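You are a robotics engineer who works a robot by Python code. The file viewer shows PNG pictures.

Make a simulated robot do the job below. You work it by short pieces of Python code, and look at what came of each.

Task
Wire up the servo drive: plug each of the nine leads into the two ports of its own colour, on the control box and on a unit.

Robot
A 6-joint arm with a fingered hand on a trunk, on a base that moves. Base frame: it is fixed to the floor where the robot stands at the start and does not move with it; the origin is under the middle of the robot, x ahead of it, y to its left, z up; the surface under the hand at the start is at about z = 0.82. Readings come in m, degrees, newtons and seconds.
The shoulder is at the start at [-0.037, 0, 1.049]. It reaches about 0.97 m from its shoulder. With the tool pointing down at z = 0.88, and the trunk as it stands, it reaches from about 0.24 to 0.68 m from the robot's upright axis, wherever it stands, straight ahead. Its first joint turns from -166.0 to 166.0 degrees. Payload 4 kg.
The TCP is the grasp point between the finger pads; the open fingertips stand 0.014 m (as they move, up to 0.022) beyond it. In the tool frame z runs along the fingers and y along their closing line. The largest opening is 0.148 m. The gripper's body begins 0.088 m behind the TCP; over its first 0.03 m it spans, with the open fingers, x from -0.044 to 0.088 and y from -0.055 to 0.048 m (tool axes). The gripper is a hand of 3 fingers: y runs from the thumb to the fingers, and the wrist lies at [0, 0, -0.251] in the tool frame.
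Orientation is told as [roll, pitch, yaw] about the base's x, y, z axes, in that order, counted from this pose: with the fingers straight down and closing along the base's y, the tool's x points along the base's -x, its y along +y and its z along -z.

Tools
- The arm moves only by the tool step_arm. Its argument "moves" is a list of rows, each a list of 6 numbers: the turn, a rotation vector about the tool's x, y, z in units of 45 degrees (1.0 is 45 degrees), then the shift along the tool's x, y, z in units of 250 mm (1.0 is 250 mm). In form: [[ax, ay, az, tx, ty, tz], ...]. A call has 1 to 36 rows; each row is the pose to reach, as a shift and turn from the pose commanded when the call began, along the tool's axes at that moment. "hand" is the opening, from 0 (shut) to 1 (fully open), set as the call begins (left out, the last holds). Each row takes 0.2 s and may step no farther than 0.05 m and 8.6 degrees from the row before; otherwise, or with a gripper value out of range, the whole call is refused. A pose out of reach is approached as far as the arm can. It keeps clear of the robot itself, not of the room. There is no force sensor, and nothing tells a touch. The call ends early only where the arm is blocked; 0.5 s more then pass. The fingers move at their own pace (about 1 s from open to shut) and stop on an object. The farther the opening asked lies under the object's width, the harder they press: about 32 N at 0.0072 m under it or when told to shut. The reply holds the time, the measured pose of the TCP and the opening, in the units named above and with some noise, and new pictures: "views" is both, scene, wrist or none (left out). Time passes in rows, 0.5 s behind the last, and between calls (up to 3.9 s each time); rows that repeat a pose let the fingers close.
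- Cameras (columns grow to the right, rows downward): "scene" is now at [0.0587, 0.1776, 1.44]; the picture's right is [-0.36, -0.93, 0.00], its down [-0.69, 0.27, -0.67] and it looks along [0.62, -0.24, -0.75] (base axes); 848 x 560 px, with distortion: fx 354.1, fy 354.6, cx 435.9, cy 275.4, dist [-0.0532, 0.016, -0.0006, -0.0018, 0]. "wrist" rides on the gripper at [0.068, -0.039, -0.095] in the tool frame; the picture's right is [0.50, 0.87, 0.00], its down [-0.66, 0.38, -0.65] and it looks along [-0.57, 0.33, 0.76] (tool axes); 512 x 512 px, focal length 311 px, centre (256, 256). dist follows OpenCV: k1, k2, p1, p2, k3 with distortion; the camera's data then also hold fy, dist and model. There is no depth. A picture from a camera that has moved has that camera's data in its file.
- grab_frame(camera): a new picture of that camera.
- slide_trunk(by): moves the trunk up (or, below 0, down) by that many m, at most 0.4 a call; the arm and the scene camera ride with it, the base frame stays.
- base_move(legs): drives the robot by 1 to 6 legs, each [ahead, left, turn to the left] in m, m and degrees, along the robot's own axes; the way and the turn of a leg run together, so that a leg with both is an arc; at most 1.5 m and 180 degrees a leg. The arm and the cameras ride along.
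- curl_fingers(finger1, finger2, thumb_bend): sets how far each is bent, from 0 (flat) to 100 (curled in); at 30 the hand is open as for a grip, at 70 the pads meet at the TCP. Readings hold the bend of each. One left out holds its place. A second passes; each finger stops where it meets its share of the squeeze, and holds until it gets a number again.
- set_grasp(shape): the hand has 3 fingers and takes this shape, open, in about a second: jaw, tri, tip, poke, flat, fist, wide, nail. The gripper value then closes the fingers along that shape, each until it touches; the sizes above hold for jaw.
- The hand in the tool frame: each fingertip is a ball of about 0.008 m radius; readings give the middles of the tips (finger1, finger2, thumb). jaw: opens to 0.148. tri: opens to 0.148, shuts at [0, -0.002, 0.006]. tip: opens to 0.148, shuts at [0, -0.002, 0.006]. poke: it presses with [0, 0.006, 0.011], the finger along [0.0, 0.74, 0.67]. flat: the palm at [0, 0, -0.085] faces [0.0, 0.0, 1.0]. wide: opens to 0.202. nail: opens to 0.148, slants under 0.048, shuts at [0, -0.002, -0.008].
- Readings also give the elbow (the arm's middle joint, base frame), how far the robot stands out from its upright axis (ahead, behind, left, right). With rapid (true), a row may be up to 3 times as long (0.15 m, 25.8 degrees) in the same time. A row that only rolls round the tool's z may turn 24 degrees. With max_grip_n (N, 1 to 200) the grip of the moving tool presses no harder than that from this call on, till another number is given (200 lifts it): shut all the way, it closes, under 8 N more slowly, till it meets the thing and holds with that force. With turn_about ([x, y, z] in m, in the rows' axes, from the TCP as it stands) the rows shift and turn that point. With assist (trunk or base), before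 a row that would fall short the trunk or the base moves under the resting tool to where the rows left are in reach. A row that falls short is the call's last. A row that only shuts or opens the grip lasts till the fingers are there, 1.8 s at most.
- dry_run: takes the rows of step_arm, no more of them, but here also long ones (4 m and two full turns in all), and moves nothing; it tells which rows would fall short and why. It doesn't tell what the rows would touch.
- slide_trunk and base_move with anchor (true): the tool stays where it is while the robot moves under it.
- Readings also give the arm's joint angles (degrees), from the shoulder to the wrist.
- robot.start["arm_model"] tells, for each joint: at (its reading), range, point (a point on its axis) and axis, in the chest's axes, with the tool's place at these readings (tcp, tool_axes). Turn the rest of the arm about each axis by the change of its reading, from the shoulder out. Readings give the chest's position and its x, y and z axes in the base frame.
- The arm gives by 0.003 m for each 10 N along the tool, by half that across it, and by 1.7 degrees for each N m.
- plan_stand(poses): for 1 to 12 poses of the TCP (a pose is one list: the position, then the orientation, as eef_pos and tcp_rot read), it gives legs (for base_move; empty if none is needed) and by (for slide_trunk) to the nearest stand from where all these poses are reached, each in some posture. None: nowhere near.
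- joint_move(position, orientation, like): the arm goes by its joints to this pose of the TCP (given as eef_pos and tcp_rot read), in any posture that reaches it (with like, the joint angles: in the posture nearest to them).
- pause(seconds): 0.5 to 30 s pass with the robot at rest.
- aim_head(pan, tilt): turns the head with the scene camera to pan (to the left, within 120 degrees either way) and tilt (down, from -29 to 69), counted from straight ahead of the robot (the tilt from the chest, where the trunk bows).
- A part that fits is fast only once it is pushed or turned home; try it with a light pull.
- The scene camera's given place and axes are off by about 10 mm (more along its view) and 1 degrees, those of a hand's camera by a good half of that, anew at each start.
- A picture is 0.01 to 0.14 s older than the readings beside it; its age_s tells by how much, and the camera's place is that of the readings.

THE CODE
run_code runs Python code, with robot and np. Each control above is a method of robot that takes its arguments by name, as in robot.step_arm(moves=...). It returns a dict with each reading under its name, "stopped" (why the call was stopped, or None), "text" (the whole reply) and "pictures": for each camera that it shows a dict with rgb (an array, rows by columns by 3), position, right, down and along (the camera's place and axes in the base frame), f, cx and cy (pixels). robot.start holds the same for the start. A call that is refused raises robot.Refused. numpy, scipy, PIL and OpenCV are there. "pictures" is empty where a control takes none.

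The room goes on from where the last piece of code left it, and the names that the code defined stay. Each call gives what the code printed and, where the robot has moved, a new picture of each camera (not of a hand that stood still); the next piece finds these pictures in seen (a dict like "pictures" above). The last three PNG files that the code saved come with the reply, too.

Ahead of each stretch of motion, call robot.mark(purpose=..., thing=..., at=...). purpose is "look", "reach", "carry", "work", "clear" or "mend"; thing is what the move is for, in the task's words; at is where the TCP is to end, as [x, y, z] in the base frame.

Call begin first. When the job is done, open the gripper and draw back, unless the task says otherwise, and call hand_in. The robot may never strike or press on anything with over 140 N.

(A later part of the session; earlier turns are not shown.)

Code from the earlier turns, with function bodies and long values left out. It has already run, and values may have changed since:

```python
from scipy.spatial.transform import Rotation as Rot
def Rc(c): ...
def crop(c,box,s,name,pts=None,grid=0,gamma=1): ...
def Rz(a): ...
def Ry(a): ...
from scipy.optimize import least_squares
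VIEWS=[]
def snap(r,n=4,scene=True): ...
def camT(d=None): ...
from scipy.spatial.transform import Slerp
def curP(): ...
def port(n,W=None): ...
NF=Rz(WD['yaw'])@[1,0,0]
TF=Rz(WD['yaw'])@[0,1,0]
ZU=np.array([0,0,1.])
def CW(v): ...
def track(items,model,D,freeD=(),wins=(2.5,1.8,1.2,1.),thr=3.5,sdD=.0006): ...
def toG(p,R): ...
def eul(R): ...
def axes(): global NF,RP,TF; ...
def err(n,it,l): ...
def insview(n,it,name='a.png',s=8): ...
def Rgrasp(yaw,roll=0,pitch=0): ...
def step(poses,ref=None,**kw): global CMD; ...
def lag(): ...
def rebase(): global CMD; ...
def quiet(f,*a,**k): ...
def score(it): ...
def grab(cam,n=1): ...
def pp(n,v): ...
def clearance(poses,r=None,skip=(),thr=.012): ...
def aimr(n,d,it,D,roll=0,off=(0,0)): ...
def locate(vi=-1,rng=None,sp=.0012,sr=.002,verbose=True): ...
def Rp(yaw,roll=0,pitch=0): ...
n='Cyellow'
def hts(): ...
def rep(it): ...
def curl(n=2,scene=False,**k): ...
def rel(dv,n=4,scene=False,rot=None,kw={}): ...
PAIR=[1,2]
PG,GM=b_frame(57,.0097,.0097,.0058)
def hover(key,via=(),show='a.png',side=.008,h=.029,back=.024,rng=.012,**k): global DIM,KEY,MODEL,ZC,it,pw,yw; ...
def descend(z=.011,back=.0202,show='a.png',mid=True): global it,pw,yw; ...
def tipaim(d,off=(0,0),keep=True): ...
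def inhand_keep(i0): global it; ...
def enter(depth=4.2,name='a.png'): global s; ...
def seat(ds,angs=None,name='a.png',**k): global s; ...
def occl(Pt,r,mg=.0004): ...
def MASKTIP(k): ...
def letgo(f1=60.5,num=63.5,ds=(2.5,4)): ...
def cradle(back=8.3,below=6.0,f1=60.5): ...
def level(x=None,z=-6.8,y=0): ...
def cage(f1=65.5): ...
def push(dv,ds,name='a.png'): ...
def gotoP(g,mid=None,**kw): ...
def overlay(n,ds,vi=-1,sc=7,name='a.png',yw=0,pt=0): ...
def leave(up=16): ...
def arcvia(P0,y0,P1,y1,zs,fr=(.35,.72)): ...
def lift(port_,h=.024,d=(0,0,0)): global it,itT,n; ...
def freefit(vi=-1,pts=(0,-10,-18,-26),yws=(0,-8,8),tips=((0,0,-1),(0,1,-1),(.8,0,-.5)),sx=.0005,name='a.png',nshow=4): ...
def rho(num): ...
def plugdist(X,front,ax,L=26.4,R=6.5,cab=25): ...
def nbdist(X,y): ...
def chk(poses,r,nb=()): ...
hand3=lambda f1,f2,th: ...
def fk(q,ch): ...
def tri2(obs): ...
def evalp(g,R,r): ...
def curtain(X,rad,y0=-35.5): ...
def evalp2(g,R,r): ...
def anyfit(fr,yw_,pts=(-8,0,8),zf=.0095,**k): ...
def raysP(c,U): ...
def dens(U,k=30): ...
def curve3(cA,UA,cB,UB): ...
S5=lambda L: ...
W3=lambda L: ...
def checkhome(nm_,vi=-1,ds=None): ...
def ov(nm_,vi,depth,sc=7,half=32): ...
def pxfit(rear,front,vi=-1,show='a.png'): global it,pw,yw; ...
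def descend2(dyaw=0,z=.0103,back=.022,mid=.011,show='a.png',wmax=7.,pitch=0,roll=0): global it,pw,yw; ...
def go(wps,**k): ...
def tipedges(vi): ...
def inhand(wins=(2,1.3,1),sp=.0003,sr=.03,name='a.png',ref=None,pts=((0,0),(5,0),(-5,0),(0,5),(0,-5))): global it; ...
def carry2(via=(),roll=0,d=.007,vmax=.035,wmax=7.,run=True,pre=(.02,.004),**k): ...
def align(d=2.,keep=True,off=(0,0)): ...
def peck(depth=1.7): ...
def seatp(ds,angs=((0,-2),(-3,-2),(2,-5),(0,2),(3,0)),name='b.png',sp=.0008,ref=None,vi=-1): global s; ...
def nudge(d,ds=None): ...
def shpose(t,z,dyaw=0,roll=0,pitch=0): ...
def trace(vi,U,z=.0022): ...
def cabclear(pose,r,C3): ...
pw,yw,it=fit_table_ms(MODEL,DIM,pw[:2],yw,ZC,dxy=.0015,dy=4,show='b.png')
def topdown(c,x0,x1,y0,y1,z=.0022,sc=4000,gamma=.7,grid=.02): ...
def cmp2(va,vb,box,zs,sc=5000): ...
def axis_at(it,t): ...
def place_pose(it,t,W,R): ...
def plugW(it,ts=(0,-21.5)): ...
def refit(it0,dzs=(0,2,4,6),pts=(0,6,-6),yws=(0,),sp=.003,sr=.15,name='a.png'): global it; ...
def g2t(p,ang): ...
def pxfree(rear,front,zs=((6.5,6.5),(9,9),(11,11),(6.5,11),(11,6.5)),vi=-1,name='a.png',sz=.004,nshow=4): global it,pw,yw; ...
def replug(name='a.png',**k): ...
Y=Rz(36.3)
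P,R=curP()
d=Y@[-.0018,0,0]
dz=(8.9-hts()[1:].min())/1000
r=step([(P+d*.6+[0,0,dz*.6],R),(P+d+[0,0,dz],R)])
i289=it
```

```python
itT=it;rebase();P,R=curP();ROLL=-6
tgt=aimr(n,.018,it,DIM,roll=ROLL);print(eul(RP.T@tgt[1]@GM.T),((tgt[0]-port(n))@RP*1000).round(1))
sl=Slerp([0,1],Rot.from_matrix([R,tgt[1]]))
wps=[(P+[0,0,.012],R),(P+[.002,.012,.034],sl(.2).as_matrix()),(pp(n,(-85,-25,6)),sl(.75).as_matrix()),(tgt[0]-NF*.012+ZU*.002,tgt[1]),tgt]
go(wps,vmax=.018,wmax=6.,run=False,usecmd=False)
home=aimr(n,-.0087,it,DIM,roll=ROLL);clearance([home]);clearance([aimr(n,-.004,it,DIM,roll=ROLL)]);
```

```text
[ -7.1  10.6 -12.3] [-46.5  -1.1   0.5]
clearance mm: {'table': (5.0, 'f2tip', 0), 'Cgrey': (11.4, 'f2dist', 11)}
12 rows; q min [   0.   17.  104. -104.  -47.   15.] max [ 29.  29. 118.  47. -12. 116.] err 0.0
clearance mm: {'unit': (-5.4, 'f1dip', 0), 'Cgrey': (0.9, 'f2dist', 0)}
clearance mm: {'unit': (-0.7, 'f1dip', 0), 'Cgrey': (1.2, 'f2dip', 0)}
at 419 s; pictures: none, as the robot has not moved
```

```python
robot.mark(purpose='carry',thing='white lead plug',at=[float(x) for x in pp(n,(-30,0,0))])
v=go([(P+[0,0,.008],R),(P+[0,.002,.016],Rgrasp(30,0,-6))],vmax=.01,wmax=5.,usecmd=False,n=10,scene=False)
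def hfit(i0=None,dzs=(0,),pts=(0,6,-6),yws=(0,5,-5),dx=(0,),name='a.png',sp=.0015,quiet_=False):
    """the plug in the hand, near its last in-hand pose"""
    global it
    i0=i0 or it;vi=len(VIEWS)-1;B=[];R0=i0['R'];c0=axis_at(i0,-20)
    for dz in dzs:
     for x_ in dx:
      for pt in pts:
        for yw_ in yws:
          R=R0@Rz(yw_)@Ry(pt);c=c0+GM[2]*dz/1000+R0[:,0]*x_/1000;p=c+R[:,0]*.02
          def pr(q,S,c=c):
              d=GM@(q-S[:,0]*.02-c);return np.r_[d/[sp*2,sp*.6,sp],Rot.from_matrix(R0.T@S).as_rotvec()/[.02 if DIM.get('round') else .08,.3,.2]]
          i=dict(vi=vi,p=p,R=R,prior=pr);track([i],MODEL,DIM,wins=(2.5,1.5,1));i['sc']=score(i)-.5*np.sum(pr(i['p'],i['R'])**2);B.append(i)
    it=max(B,key=lambda i:i['sc']);print([round(b['sc']) for b in B]);rep(it);e=err(n,it,DIM['l']);insview(n,it,name,s=7);return e
hfit();
```

```text
clearance mm: {'table': (2.8, 'f2tip', 0)}
6 rows; q min [  29.   27.  104. -104.  -47.  103.] max [ 30.  29. 112. -87. -47. 114.] err 0.0
locate 291 {'Cwhite': 28, 'Cblue': 44, 'Cgreen': 23, 'Cgrey': 33} [1.13 0.8  0.24] [0.05 0.02 0.  ] 0.09
miss mm [ 0.3  0.5 -0.2] deg [-0.4 -0.1 -0.1] lag [ 0.3  0.5 -0.2] bend [65.0, 66.0, 65.0] tips [[12.2, -0.2, 18.2], [0.6, -10.4, -2.8], [-1.5, 12.0, -1.5]]
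[46, 30, 24, 39, 32, 39, 25, 40, 26]
291 G [18.7  4.9  3.5] [ -2.6 -11.9  10.9] n 54 sc 46 med 0.13 f1,f2,th in plug [[-4.2, -4.5, 15.7], [-21.6, -11.5, -2.4], [-19.2, 10.8, -0.6]]
tip vs Cwhite (in, left, up) mm [-96.31 -60.44 -14.53] angles [-1.8 -5.8 37.9]
at 420 s; pictures: scene, wrist, a.png
```

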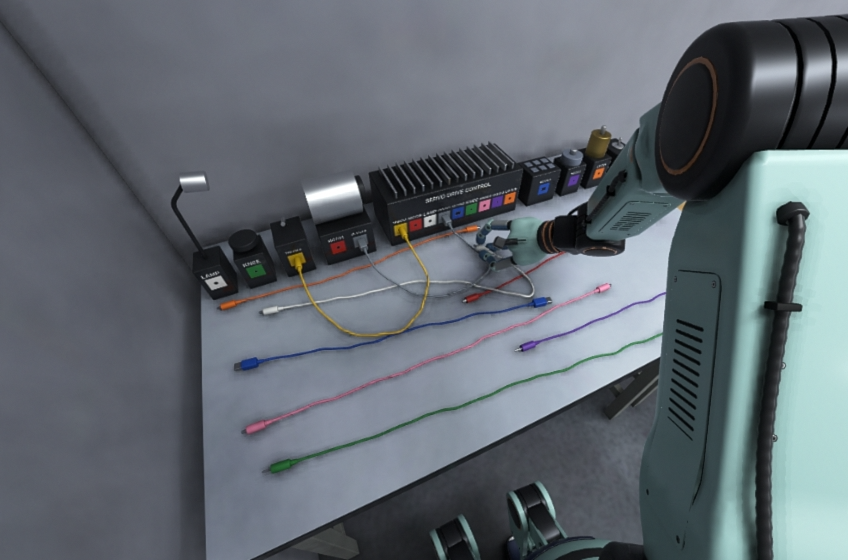

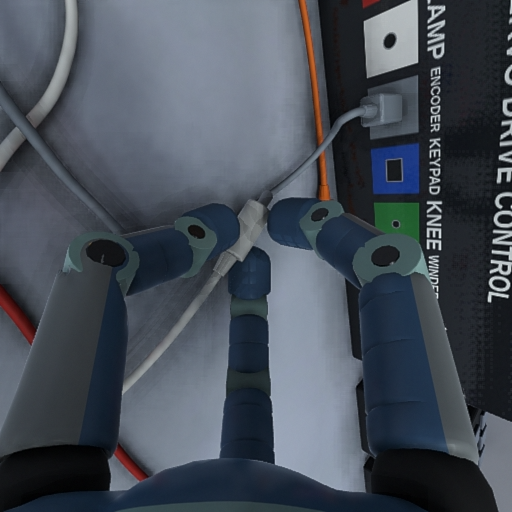

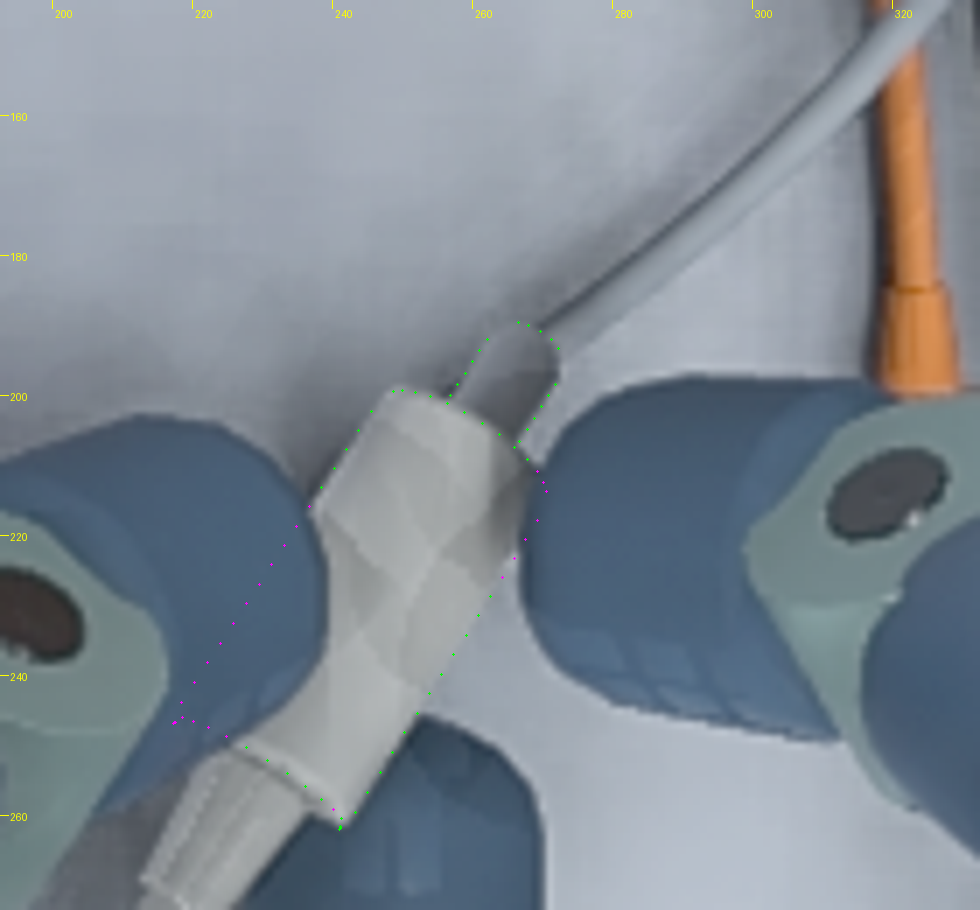

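```python
v=curl(finger1=68.5,n=12)
hfit(pts=(0,6,12),dzs=(0,-2));
```

```text
locate 292 {'Cred': 1, 'Cgreen': 29, 'Cgrey': 33, 'Cblue': 44, 'Cwhite': 28} [1.08 0.78 0.37] [0.05 0.02 0.01] 0.08
bend [68.0, 66.0, 69.0] tips [[9.6, -1.0, 13.9], [-0.7, -13.4, -0.7], [1.0, 8.7, -1.7]] lag [ 0.3  0.6 -0.2]
[17, 23, 16, 18, 15, 19, 21, 18, 20, 18, 18, 16, 17, 17, 20, 18, 16, 17]
292 G [19.2  6.   2.8] [ -2.8 -11.5  11.8] n 34 sc 24 med 0.21 f1,f2,th in plug [[-8.4, -5.5, 12.8], [-23.7, -15.0, 0.6], [-17.8, 6.4, -0.6]]
tip vs Cwhite (in, left, up) mm [-96.63 -59.08 -15.4 ] angles [-1.9 -5.4 38.9]
at 421 s; pictures: scene, wrist, a.png
```

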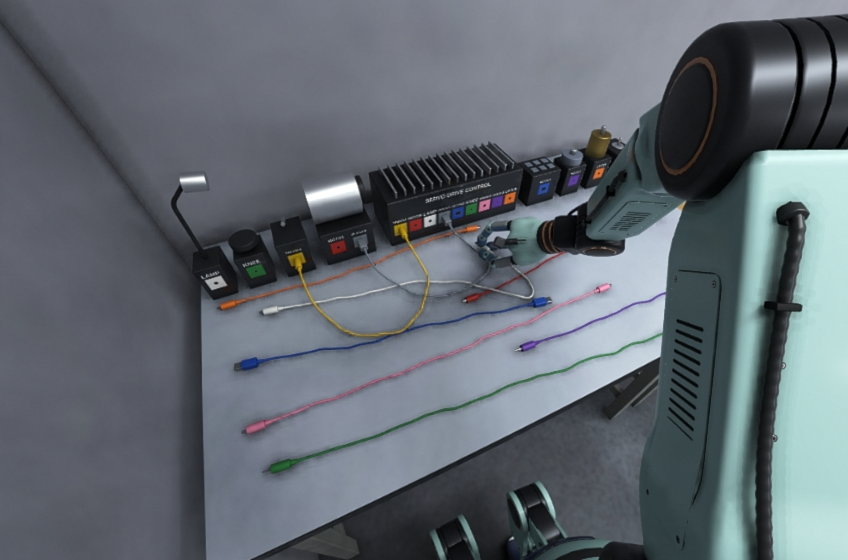

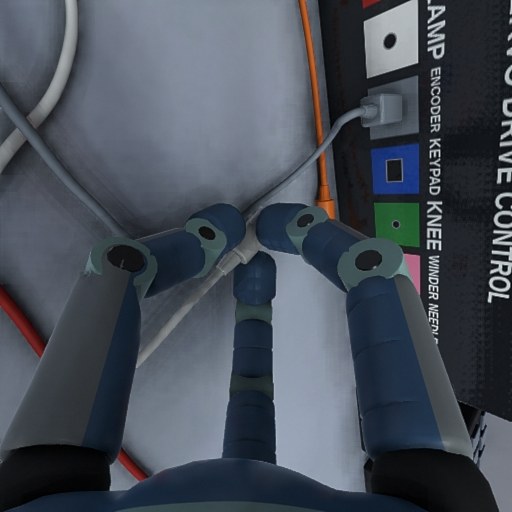

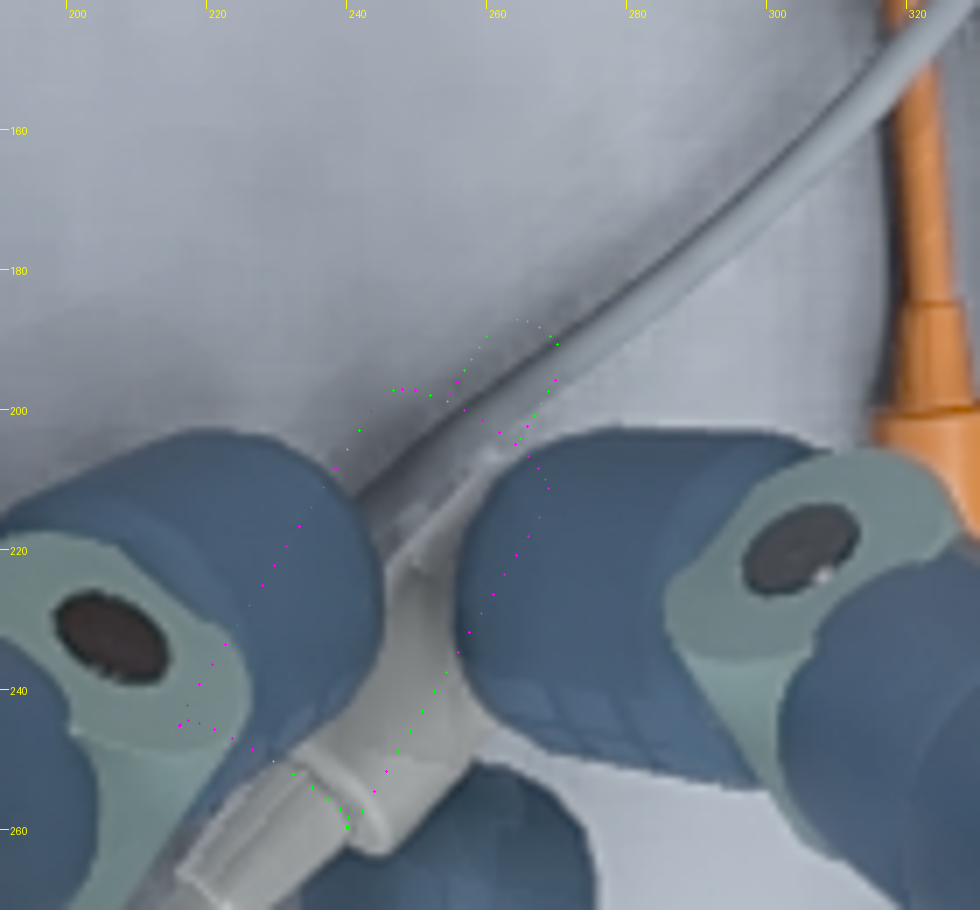

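```python
VIEWS[-1]['w']=grab('wrist',20)
p0,R0=g2t((20,-4,1),(0,-10,-4));i0=dict(p=p0,R=R0)
hfit(i0,pts=(0,6,-6),dzs=(0,-2,2),yws=(0,-5,5));
```

```text
[15, 8, 15, 11, 8, 15, 11, 8, 15, 10, 8, 11, 11, 15, 16, 8, 5, 11, 13, 8, 15, 15, 10, 15, 11, 8, 15]
292 G [20.4 -2.8 -3.6] [-0.4 -1.4  0.5] n 22 sc 17 med 0.19 f1,f2,th in plug [[-10.3, 1.7, 17.8], [-21.1, -10.5, 3.3], [-19.2, 11.6, 2.5]]
tip vs Cwhite (in, left, up) mm [-91.19 -68.1  -23.28] angles [-0.8  4.7 27.7]
at 421 s; pictures: a.png
```

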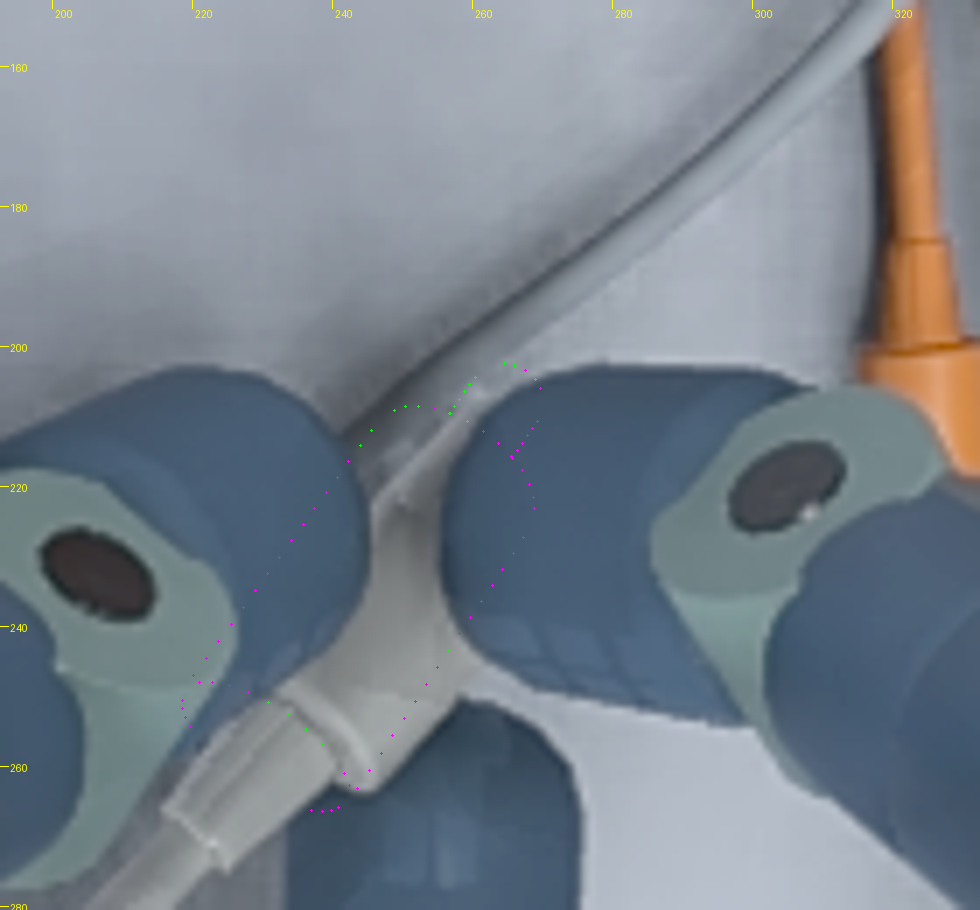

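```python
v=curl(finger1=64,n=14)
crop(CW(v),(190,160,320,290),7,'b.png',gamma=.6,grid=10)
hfit(i0,pts=(0,6,-6),dzs=(0,2),yws=(0,-5,5,10));
```

```text
locate 293 {'Cred': 1, 'Cgreen': 21, 'Cgrey': 33, 'Cblue': 44, 'Cwhite': 28} [1.07 0.79 0.38] [0.05 0.02 0.01] 0.09
bend [64.0, 65.0, 69.0] tips [[12.4, 0.2, 19.5], [-0.6, -14.8, -2.9], [0.1, 10.1, -2.0]] lag [ 0.3  0.6 -0.2]
[12, 13, 25, 19, 20, 11, 19, 19, 11, 12, 26, 21, 11, 13, 24, 23, 14, 16, 24, 22, 12, 13, 16, 19]
293 G [20.  -1.3  3. ] [ -1.2 -14.8   1.8] n 37 sc 26 med 0.34 f1,f2,th in plug [[-3.1, 1.3, 17.9], [-21.8, -12.9, -0.6], [-20.2, 12.0, 0.4]]
tip vs Cwhite (in, left, up) mm [-91.78 -66.43 -14.68] angles [-1.5 -8.7 29. ]
at 422 s; pictures: scene, wrist, b.png, a.png
```

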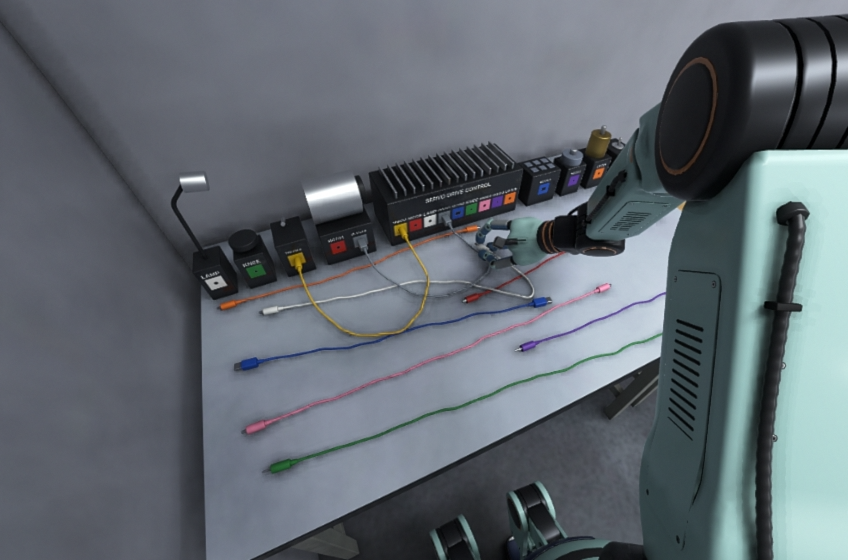

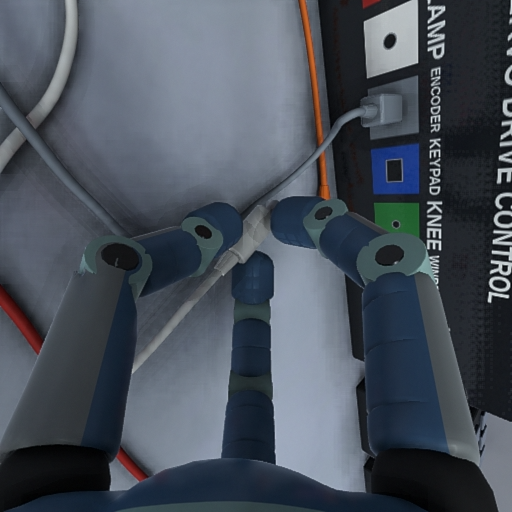

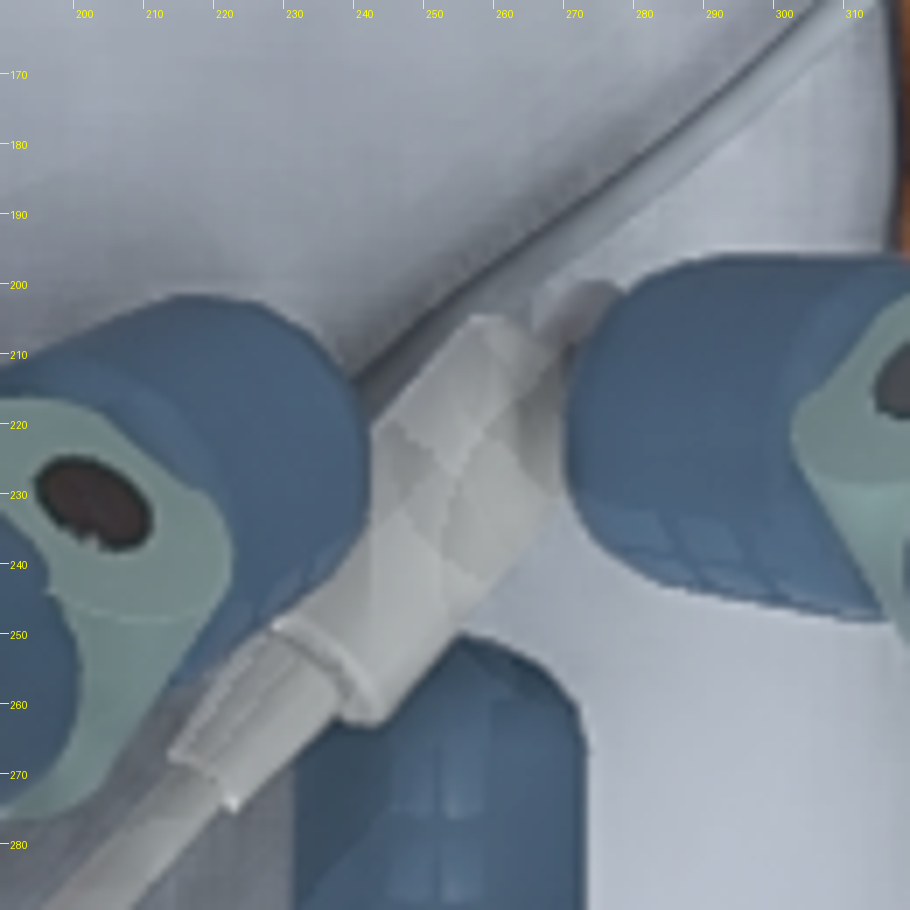

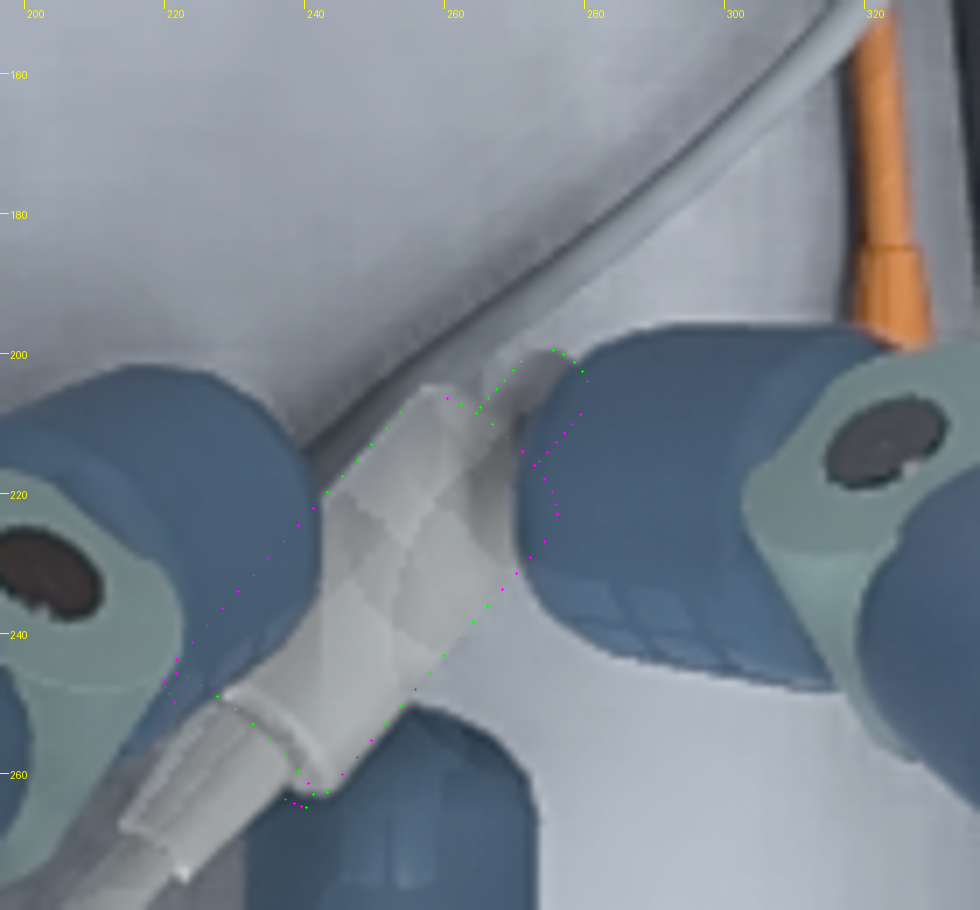

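```python
v=curl(finger1=61.5,n=12);hfit(name='b.png');itT=it
def tippose(d,R,off=(0,0),i_=None):
    """hand pose with orientation R and the pin's tip d mm in front of the hole"""
    i_=i_ or it;return pp(n,(-d,off[0],off[1]))-R@(axis_at(i_,DIM['l']*1000)-PG),R
rebase();P,R=curP();a=eul(toG(it['p'],it['R'])[1]);print(a)
R1=Rp(-a[2],-6,-3);tgt=tippose(9,R1)
sl=Slerp([0,1],Rot.from_matrix([R,R1]))
wps=[(P+[.002,.012,.018],sl(.2).as_matrix()),(pp(n,(-80,-22,3)),sl(.75).as_matrix()),(tgt[0]-NF*.012+ZU*.002,tgt[1]),tgt]
go(wps,vmax=.018,wmax=6.,run=False,usecmd=False);clearance([tippose(-4,R1)]);
```

```text
locate 294 {'Cred': 1, 'Cgreen': 14, 'Cgrey': 33, 'Cblue': 44, 'Cwhite': 28} [1.06 0.79 0.36] [0.05 0.02 0.01] 0.08
bend [61.0, 64.0, 67.0] tips [[16.1, -0.5, 24.4], [-1.0, -12.2, -7.8], [-0.9, 10.2, 0.2]] lag [ 0.3  0.6 -0.2]
[12, 24, 11, 18, 19, 12, 9, 16, 9]
294 G [20.6  0.6  3. ] [ -2.5 -19.1   6. ] n 35 sc 25 med 0.19 f1,f2,th in plug [[2.7, -1.6, 21.7], [-25.1, -10.3, -3.2], [-20.2, 11.6, 4.5]]
tip vs Cwhite (in, left, up) mm [-92.54 -64.06 -14.15] angles [ -2.2 -12.9  33.1]
[ -2.5 -19.1   6. ]
clearance mm: {'Cgrey': (8.6, 'f2dist', 9)}
10 rows; q min [  3.  19. 113. -85. -45.  48.] max [ 29.  26. 122.   8. -24. 102.] err 0.0
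clearance mm: {'unit': (-0.4, 'f1tip', 0), 'Cgrey': (0.5, 'f2dip', 0)}
at 424 s; pictures: scene, wrist, b.png
```

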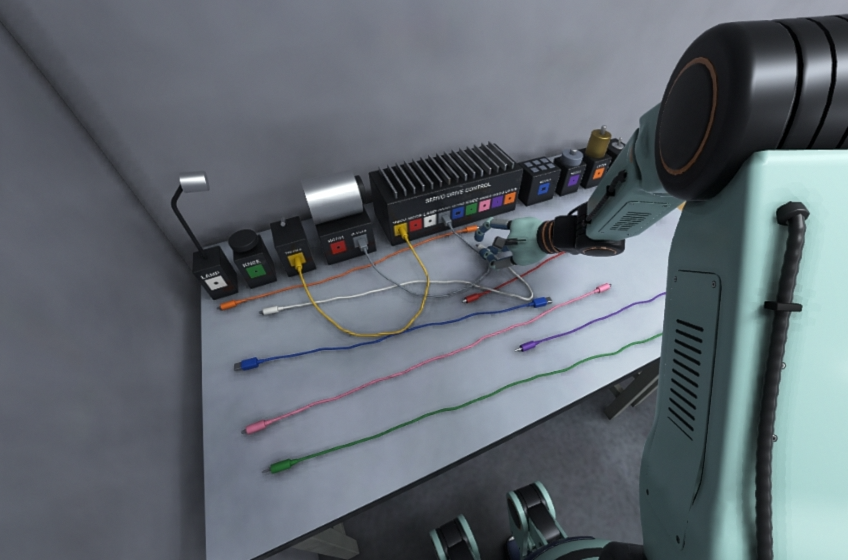

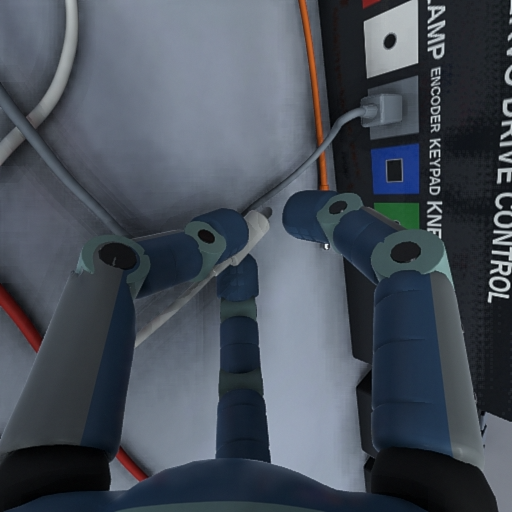

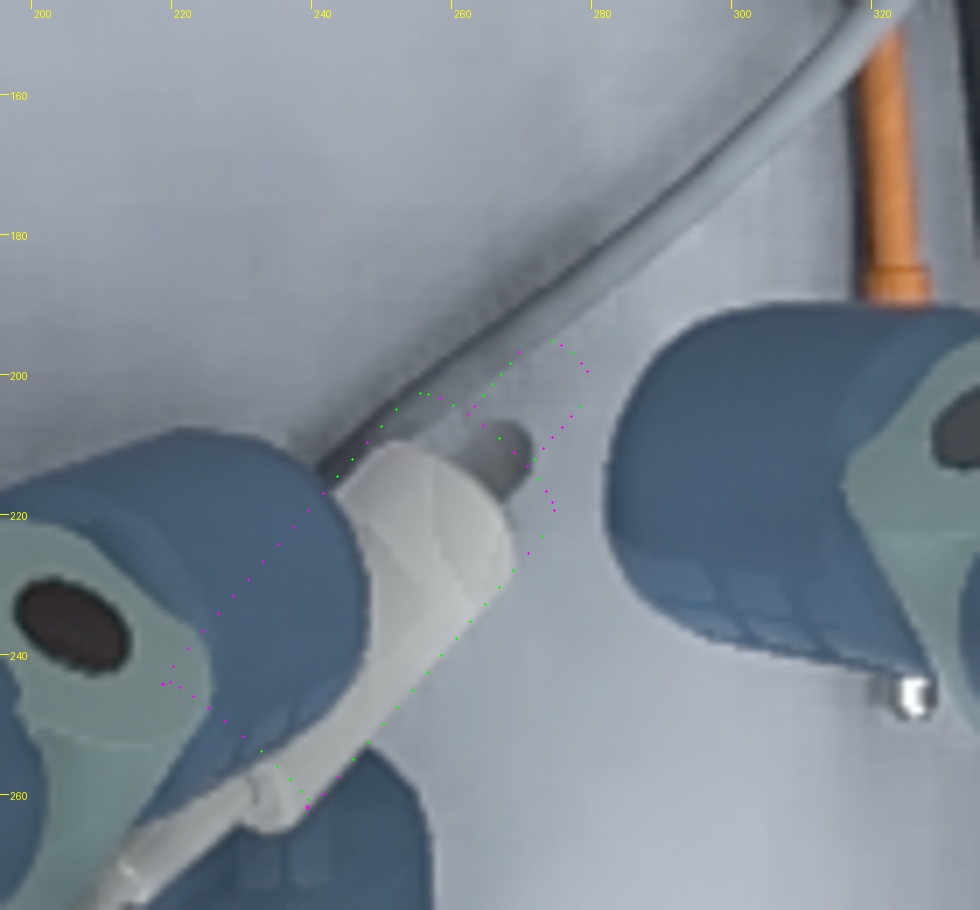

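```python
def hpx(rear,front,pts=(-20,-10,0,10,20),dzs=(0,),name='a.png',sl=.0007,nshow=3):
    """in-hand fit from the pixels of the rear and front centres; the axis passes midway between the pair"""
    global it
    vi=len(VIEWS)-1;ct=camT();o=ct['position'];RC=Rc(ct);T=np.array(VIEWS[vi]['r']['fingertips'])[PAIR];m=T.mean(0);e=(T[1]-T[0])/np.linalg.norm(T[1]-T[0]);B=[]
    ray=lambda u:RC@np.array([(u[0]-256)/ct['f'],(u[1]-256)/ct['f'],1]);a,b=ray(rear),ray(front)
    for pt in pts:
        def f(x):
            A,F=o+a*x[0],o+b*x[1];d=F-A;L=np.linalg.norm(d);d=d/L;c=A+d*((m-A)@d)
            return [(L-DIM['L'])/.002,(c-m)@e/.0005,(np.degrees(-np.arcsin((GM@d)[2]))-pt)/1]
        x=least_squares(f,[.125,.14],x_scale=.001).x;A,F=o+a*x[0],o+b*x[1];d=GM@(F-A);R=GM.T@Rz(np.degrees(np.arctan2(d[1],d[0])))@Ry(-np.degrees(np.arctan2(d[2],np.hypot(d[0],d[1]))))
        def pr(q,S,R=R,F=F):
            c=q+S[:,0]*((m-q)@S[:,0]);return np.r_[(c-m)@e/sl,(q-F)/.005,Rot.from_matrix(R.T@S).as_rotvec()/[.02 if DIM.get('round') else .1,.3,.3]]
        i=dict(vi=vi,p=F,R=R,prior=pr);track([i],MODEL,DIM,wins=(3,2,1.3,1));i['sc']=score(i)-.5*np.sum(pr(i['p'],i['R'])**2);B.append(i)
    B.sort(key=lambda b:-b['sc'])
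    for b_ in B[:nshow]: rep(b_)
    it=B[0];e=err(n,it,DIM['l']);insview(n,it,name,s=7);return e
VIEWS[-1]['w']=grab('wrist',20)
hpx((229,255),(258,220));
```

```text
294 G [19.3 -3.5 -2.9] [ 0.  -3.1 -6.7] n 51 sc 44 med 0.12 f1,f2,th in plug [[-2.0, 2.6, 27.4], [-19.4, -11.0, -3.9], [-21.4, 11.2, 4.2]]
294 G [18.2 -2.5 -1.7] [ 0.8 -5.1 -5.5] n 54 sc 43 med 0.12 f1,f2,th in plug [[0.0, 2.2, 26.1], [-18.7, -11.5, -4.3], [-20.0, 10.9, 3.5]]
294 G [20.6 -5.6 -5.9] [ -0.1   6.  -12.4] n 44 sc 34 med 0.18 f1,f2,th in plug [[-8.6, 4.0, 29.6], [-19.4, -11.0, -4.0], [-24.9, 10.9, 3.5]]
tip vs Cwhite (in, left, up) mm [-91.35 -70.16 -22.19] angles [-1.1  3.  20.5]
at 424 s; pictures: a.png
```

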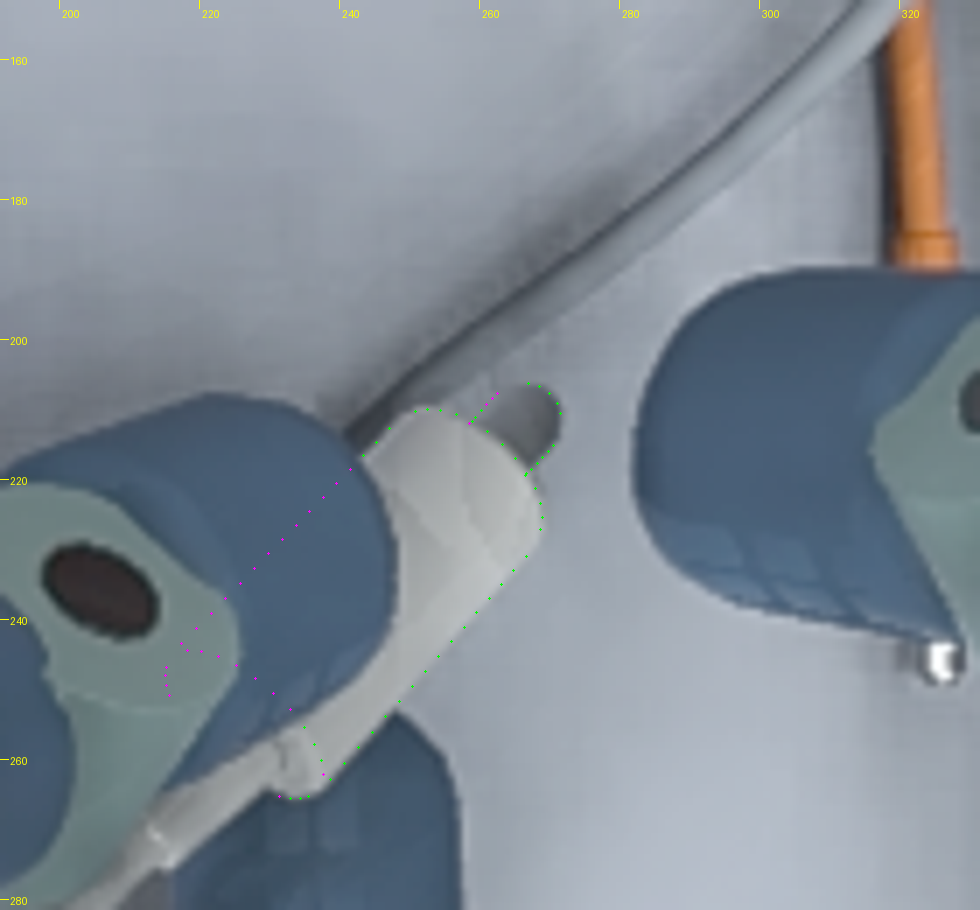

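```python
itT=it
for ro in(0,-10,-16,-22,-28):
    g=aimr(n,-.0087,it,DIM,roll=ro);print(ro,eul(RP.T@g[1]@GM.T),end=' ');clearance([g],thr=.008)
```

```text
0 [0.2 3.1 6.7] clearance mm: {'unit': (-5.9, 'f1tip', 0), 'Cgrey': (-5.2, 'f2dip', 0)}
-10 [-9.8  4.2  6.1] clearance mm: {'unit': (-5.9, 'f1tip', 0), 'Cgrey': (-3.6, 'f2dip', 0)}
-16 [-15.8   4.8   5.6] clearance mm: {'unit': (-5.9, 'f1tip', 0), 'Cgrey': (-1.5, 'f2dip', 0)}
-22 [-21.8   5.3   5.1] clearance mm: {'unit': (-5.9, 'f1tip', 0), 'Cgrey': (-0.1, 'f2dist', 0)}
-28 [-27.8   5.8   4.5] clearance mm: {'unit': (-5.9, 'f1tip', 0), 'Cgrey': (1.2, 'f2dist', 0)}
at 424 s; pictures: none, as the robot has not moved
```

```python
ROLL=-20;rebase();P,R=curP();tgt=aimr(n,.006,it,DIM,roll=ROLL)
sl=Slerp([0,1],Rot.from_matrix([R,tgt[1]]))
wps=[(P+[.002,.014,.018],sl(.25).as_matrix()),(pp(n,(-82,-16,6)),sl(.8).as_matrix()),(tgt[0]-NF*.014+ZU*.004+TF*.001,tgt[1]),tgt]
robot.mark(purpose='carry',thing='white lead plug',at=[float(x) for x in tgt[0]])
v=go(wps,vmax=.018,wmax=6.,usecmd=False,n=16,scene=True)
hfit(pts=(0,4,-4),yws=(0,3,-3));
```

```text
clearance mm: {'unit': (8.8, 'f1tip', 9), 'Cgrey': (2.0, 'f2dip', 9)}
10 rows; q min [  3.  18. 113. -85. -45.  34.] max [ 29.  26. 122.   3. -23. 102.] err 0.0
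locate 295 {'Cred': 44, 'Cgrey': 13, 'Cyellow': 15, 'Cblue': 27, 'Cwhite': 17} [ 0.78  0.23 -0.19] [ 0.06  0.02 -0.02] 0.1
miss mm [ 0.2  0.7 -1.2] deg [ 0.2 -0.   0.2] lag [ 0.2  0.7 -1.2] bend [61.0, 63.0, 68.0] tips [[16.1, -0.5, 24.4], [-3.3, -11.7, -11.9], [-1.4, 7.7, 0.7]]
[46, 46, 46, 46, 25, 46, 46, 46, 40]
295 G [19.1 -3.7 -2.8] [ 0.1 -3.  -7.5] n 56 sc 46 med 0.17 f1,f2,th in plug [[-2.0, 2.8, 27.3], [-21.6, -10.8, -8.0], [-21.6, 8.7, 4.6]]
tip vs Cwhite (in, left, up) mm [-5.91  0.41 -0.98] angles [-19.9  -0.2  -0.5]
at 426 s; pictures: scene, wrist, a.png
```

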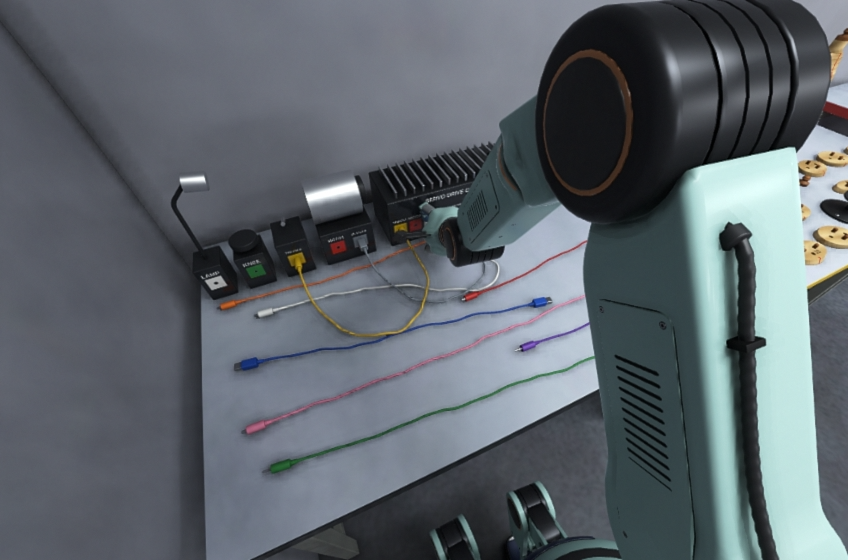

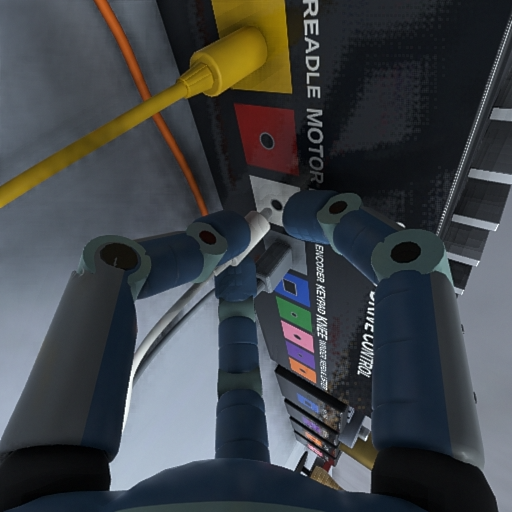

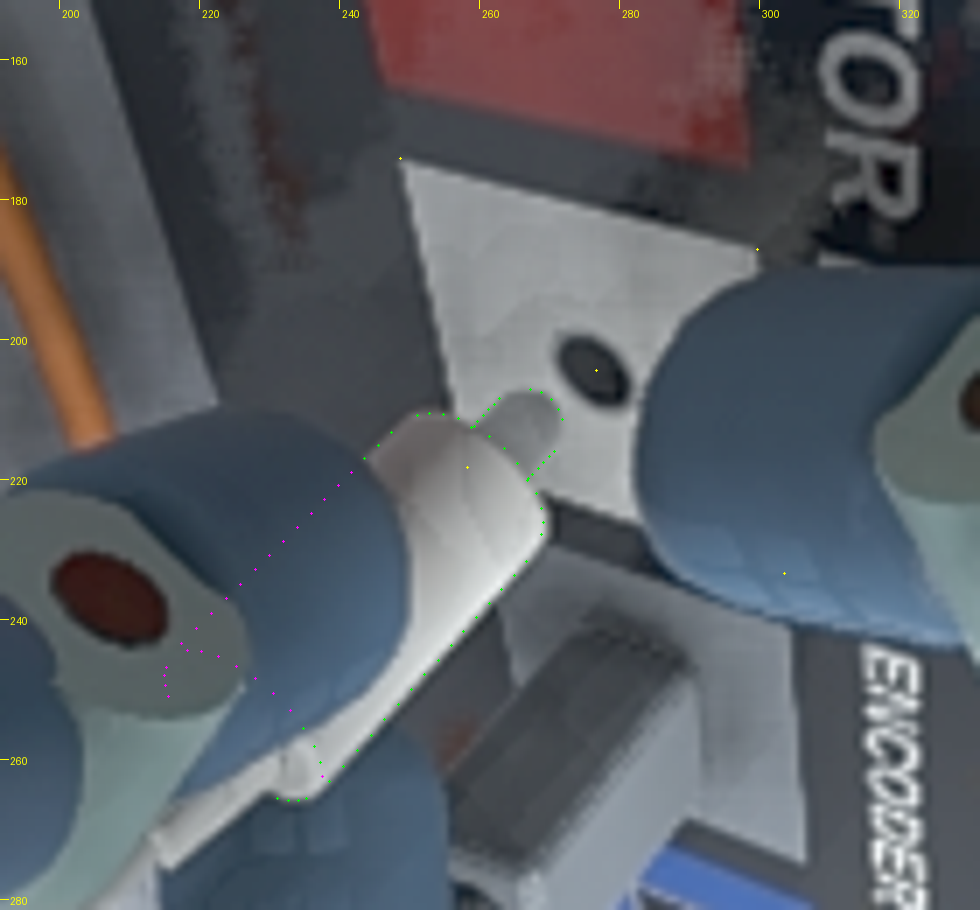

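```python
robot.mark(purpose='work',thing='white lead plug',at=[float(x) for x in pp(n,(-20,0,0))])
e=quiet(err,n,it,DIM['l']);rebase();d=np.array([-.8,0,0])-e
v=rel([(d[0]*.5,d[1],d[2]),tuple(d)],n=12)
hfit(pts=(0,3,-3),yws=(0,2,-2));
```

```text
locate 296 {'Cred': 44, 'Cgreen': 44, 'Cgrey': 19, 'Cyellow': 15, 'Cblue': 27, 'Cwhite': 17} [-0.42  1.71  0.  ] [ 0.05 -0.01 -0.01] 0.07
moved [ 4.83 -0.9   1.39] asked [ 5.11 -0.41  0.98] lag [-0.3 -0.5  0.4] tips [[16.1, -0.5, 24.4], [-3.3, -11.7, -11.9], [-1.6, 7.1, 2.2]]
[42, 42, 42, 42, 42, 42, 39, 39, 39]
296 G [19.4 -3.4 -3.1] [ 0.  -3.  -6.3] n 48 sc 42 med 0.11 f1,f2,th in plug [[-2.1, 2.5, 27.6], [-22.1, -10.8, -7.7], [-21.7, 8.1, 6.4]]
tip vs Cwhite (in, left, up) mm [-0.86 -0.01 -0.01] angles [-19.9   0.2   0.6]
at 427 s; pictures: scene, wrist, a.png
```

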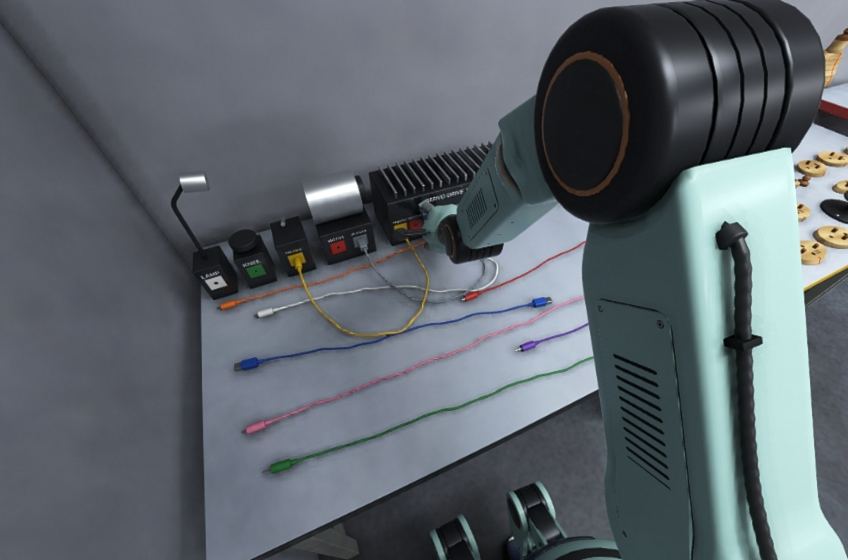

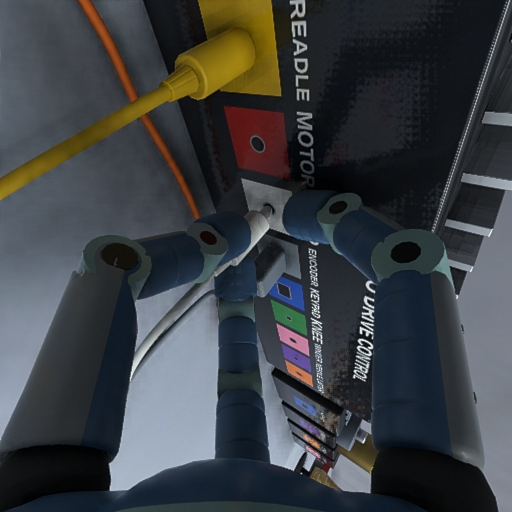

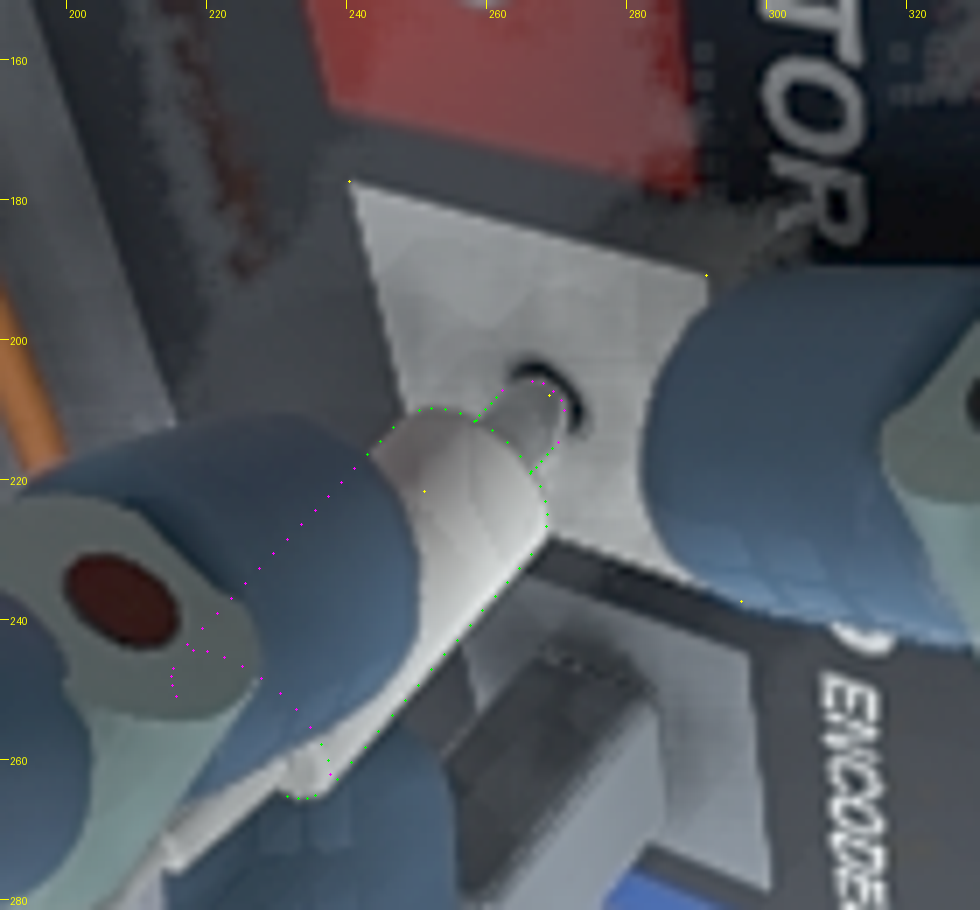

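```python
v=rel([(1.5,0,0),(3,0,0),(4,0,0)],n=12)
hfit(pts=(0,3,-3),yws=(0,2,-2),dx=(0,-1.5));
```

```text
locate 297 {'Cred': 44, 'Cgreen': 44, 'Cgrey': 21, 'Cyellow': 15, 'Cblue': 27, 'Cwhite': 18} [ 0.85  1.18 -0.48] [ 0.08  0.05 -0.04] 0.08
moved [ 2.98 -0.3  -0.3 ] asked [4 0 0] lag [-1.3 -0.8  0.1] tips [[16.1, -0.5, 24.4], [-3.3, -11.7, -11.9], [-1.6, 7.1, 2.2]]
[36, 36, 36, 36, 35, 36, 36, 36, 36, 35, 35, 36, 36, 25, 36, 36, 36, 36]
297 G [18.8 -3.5 -3.1] [-0.  -3.9 -6.1] n 41 sc 36 med 0.09 f1,f2,th in plug [[-1.1, 2.7, 27.6], [-21.6, -10.5, -7.4], [-21.0, 8.4, 6.7]]
tip vs Cwhite (in, left, up) mm [ 1.52 -0.42 -0.14] angles [-19.9  -0.6   1.1]
at 428 s; pictures: scene, wrist, a.png
```

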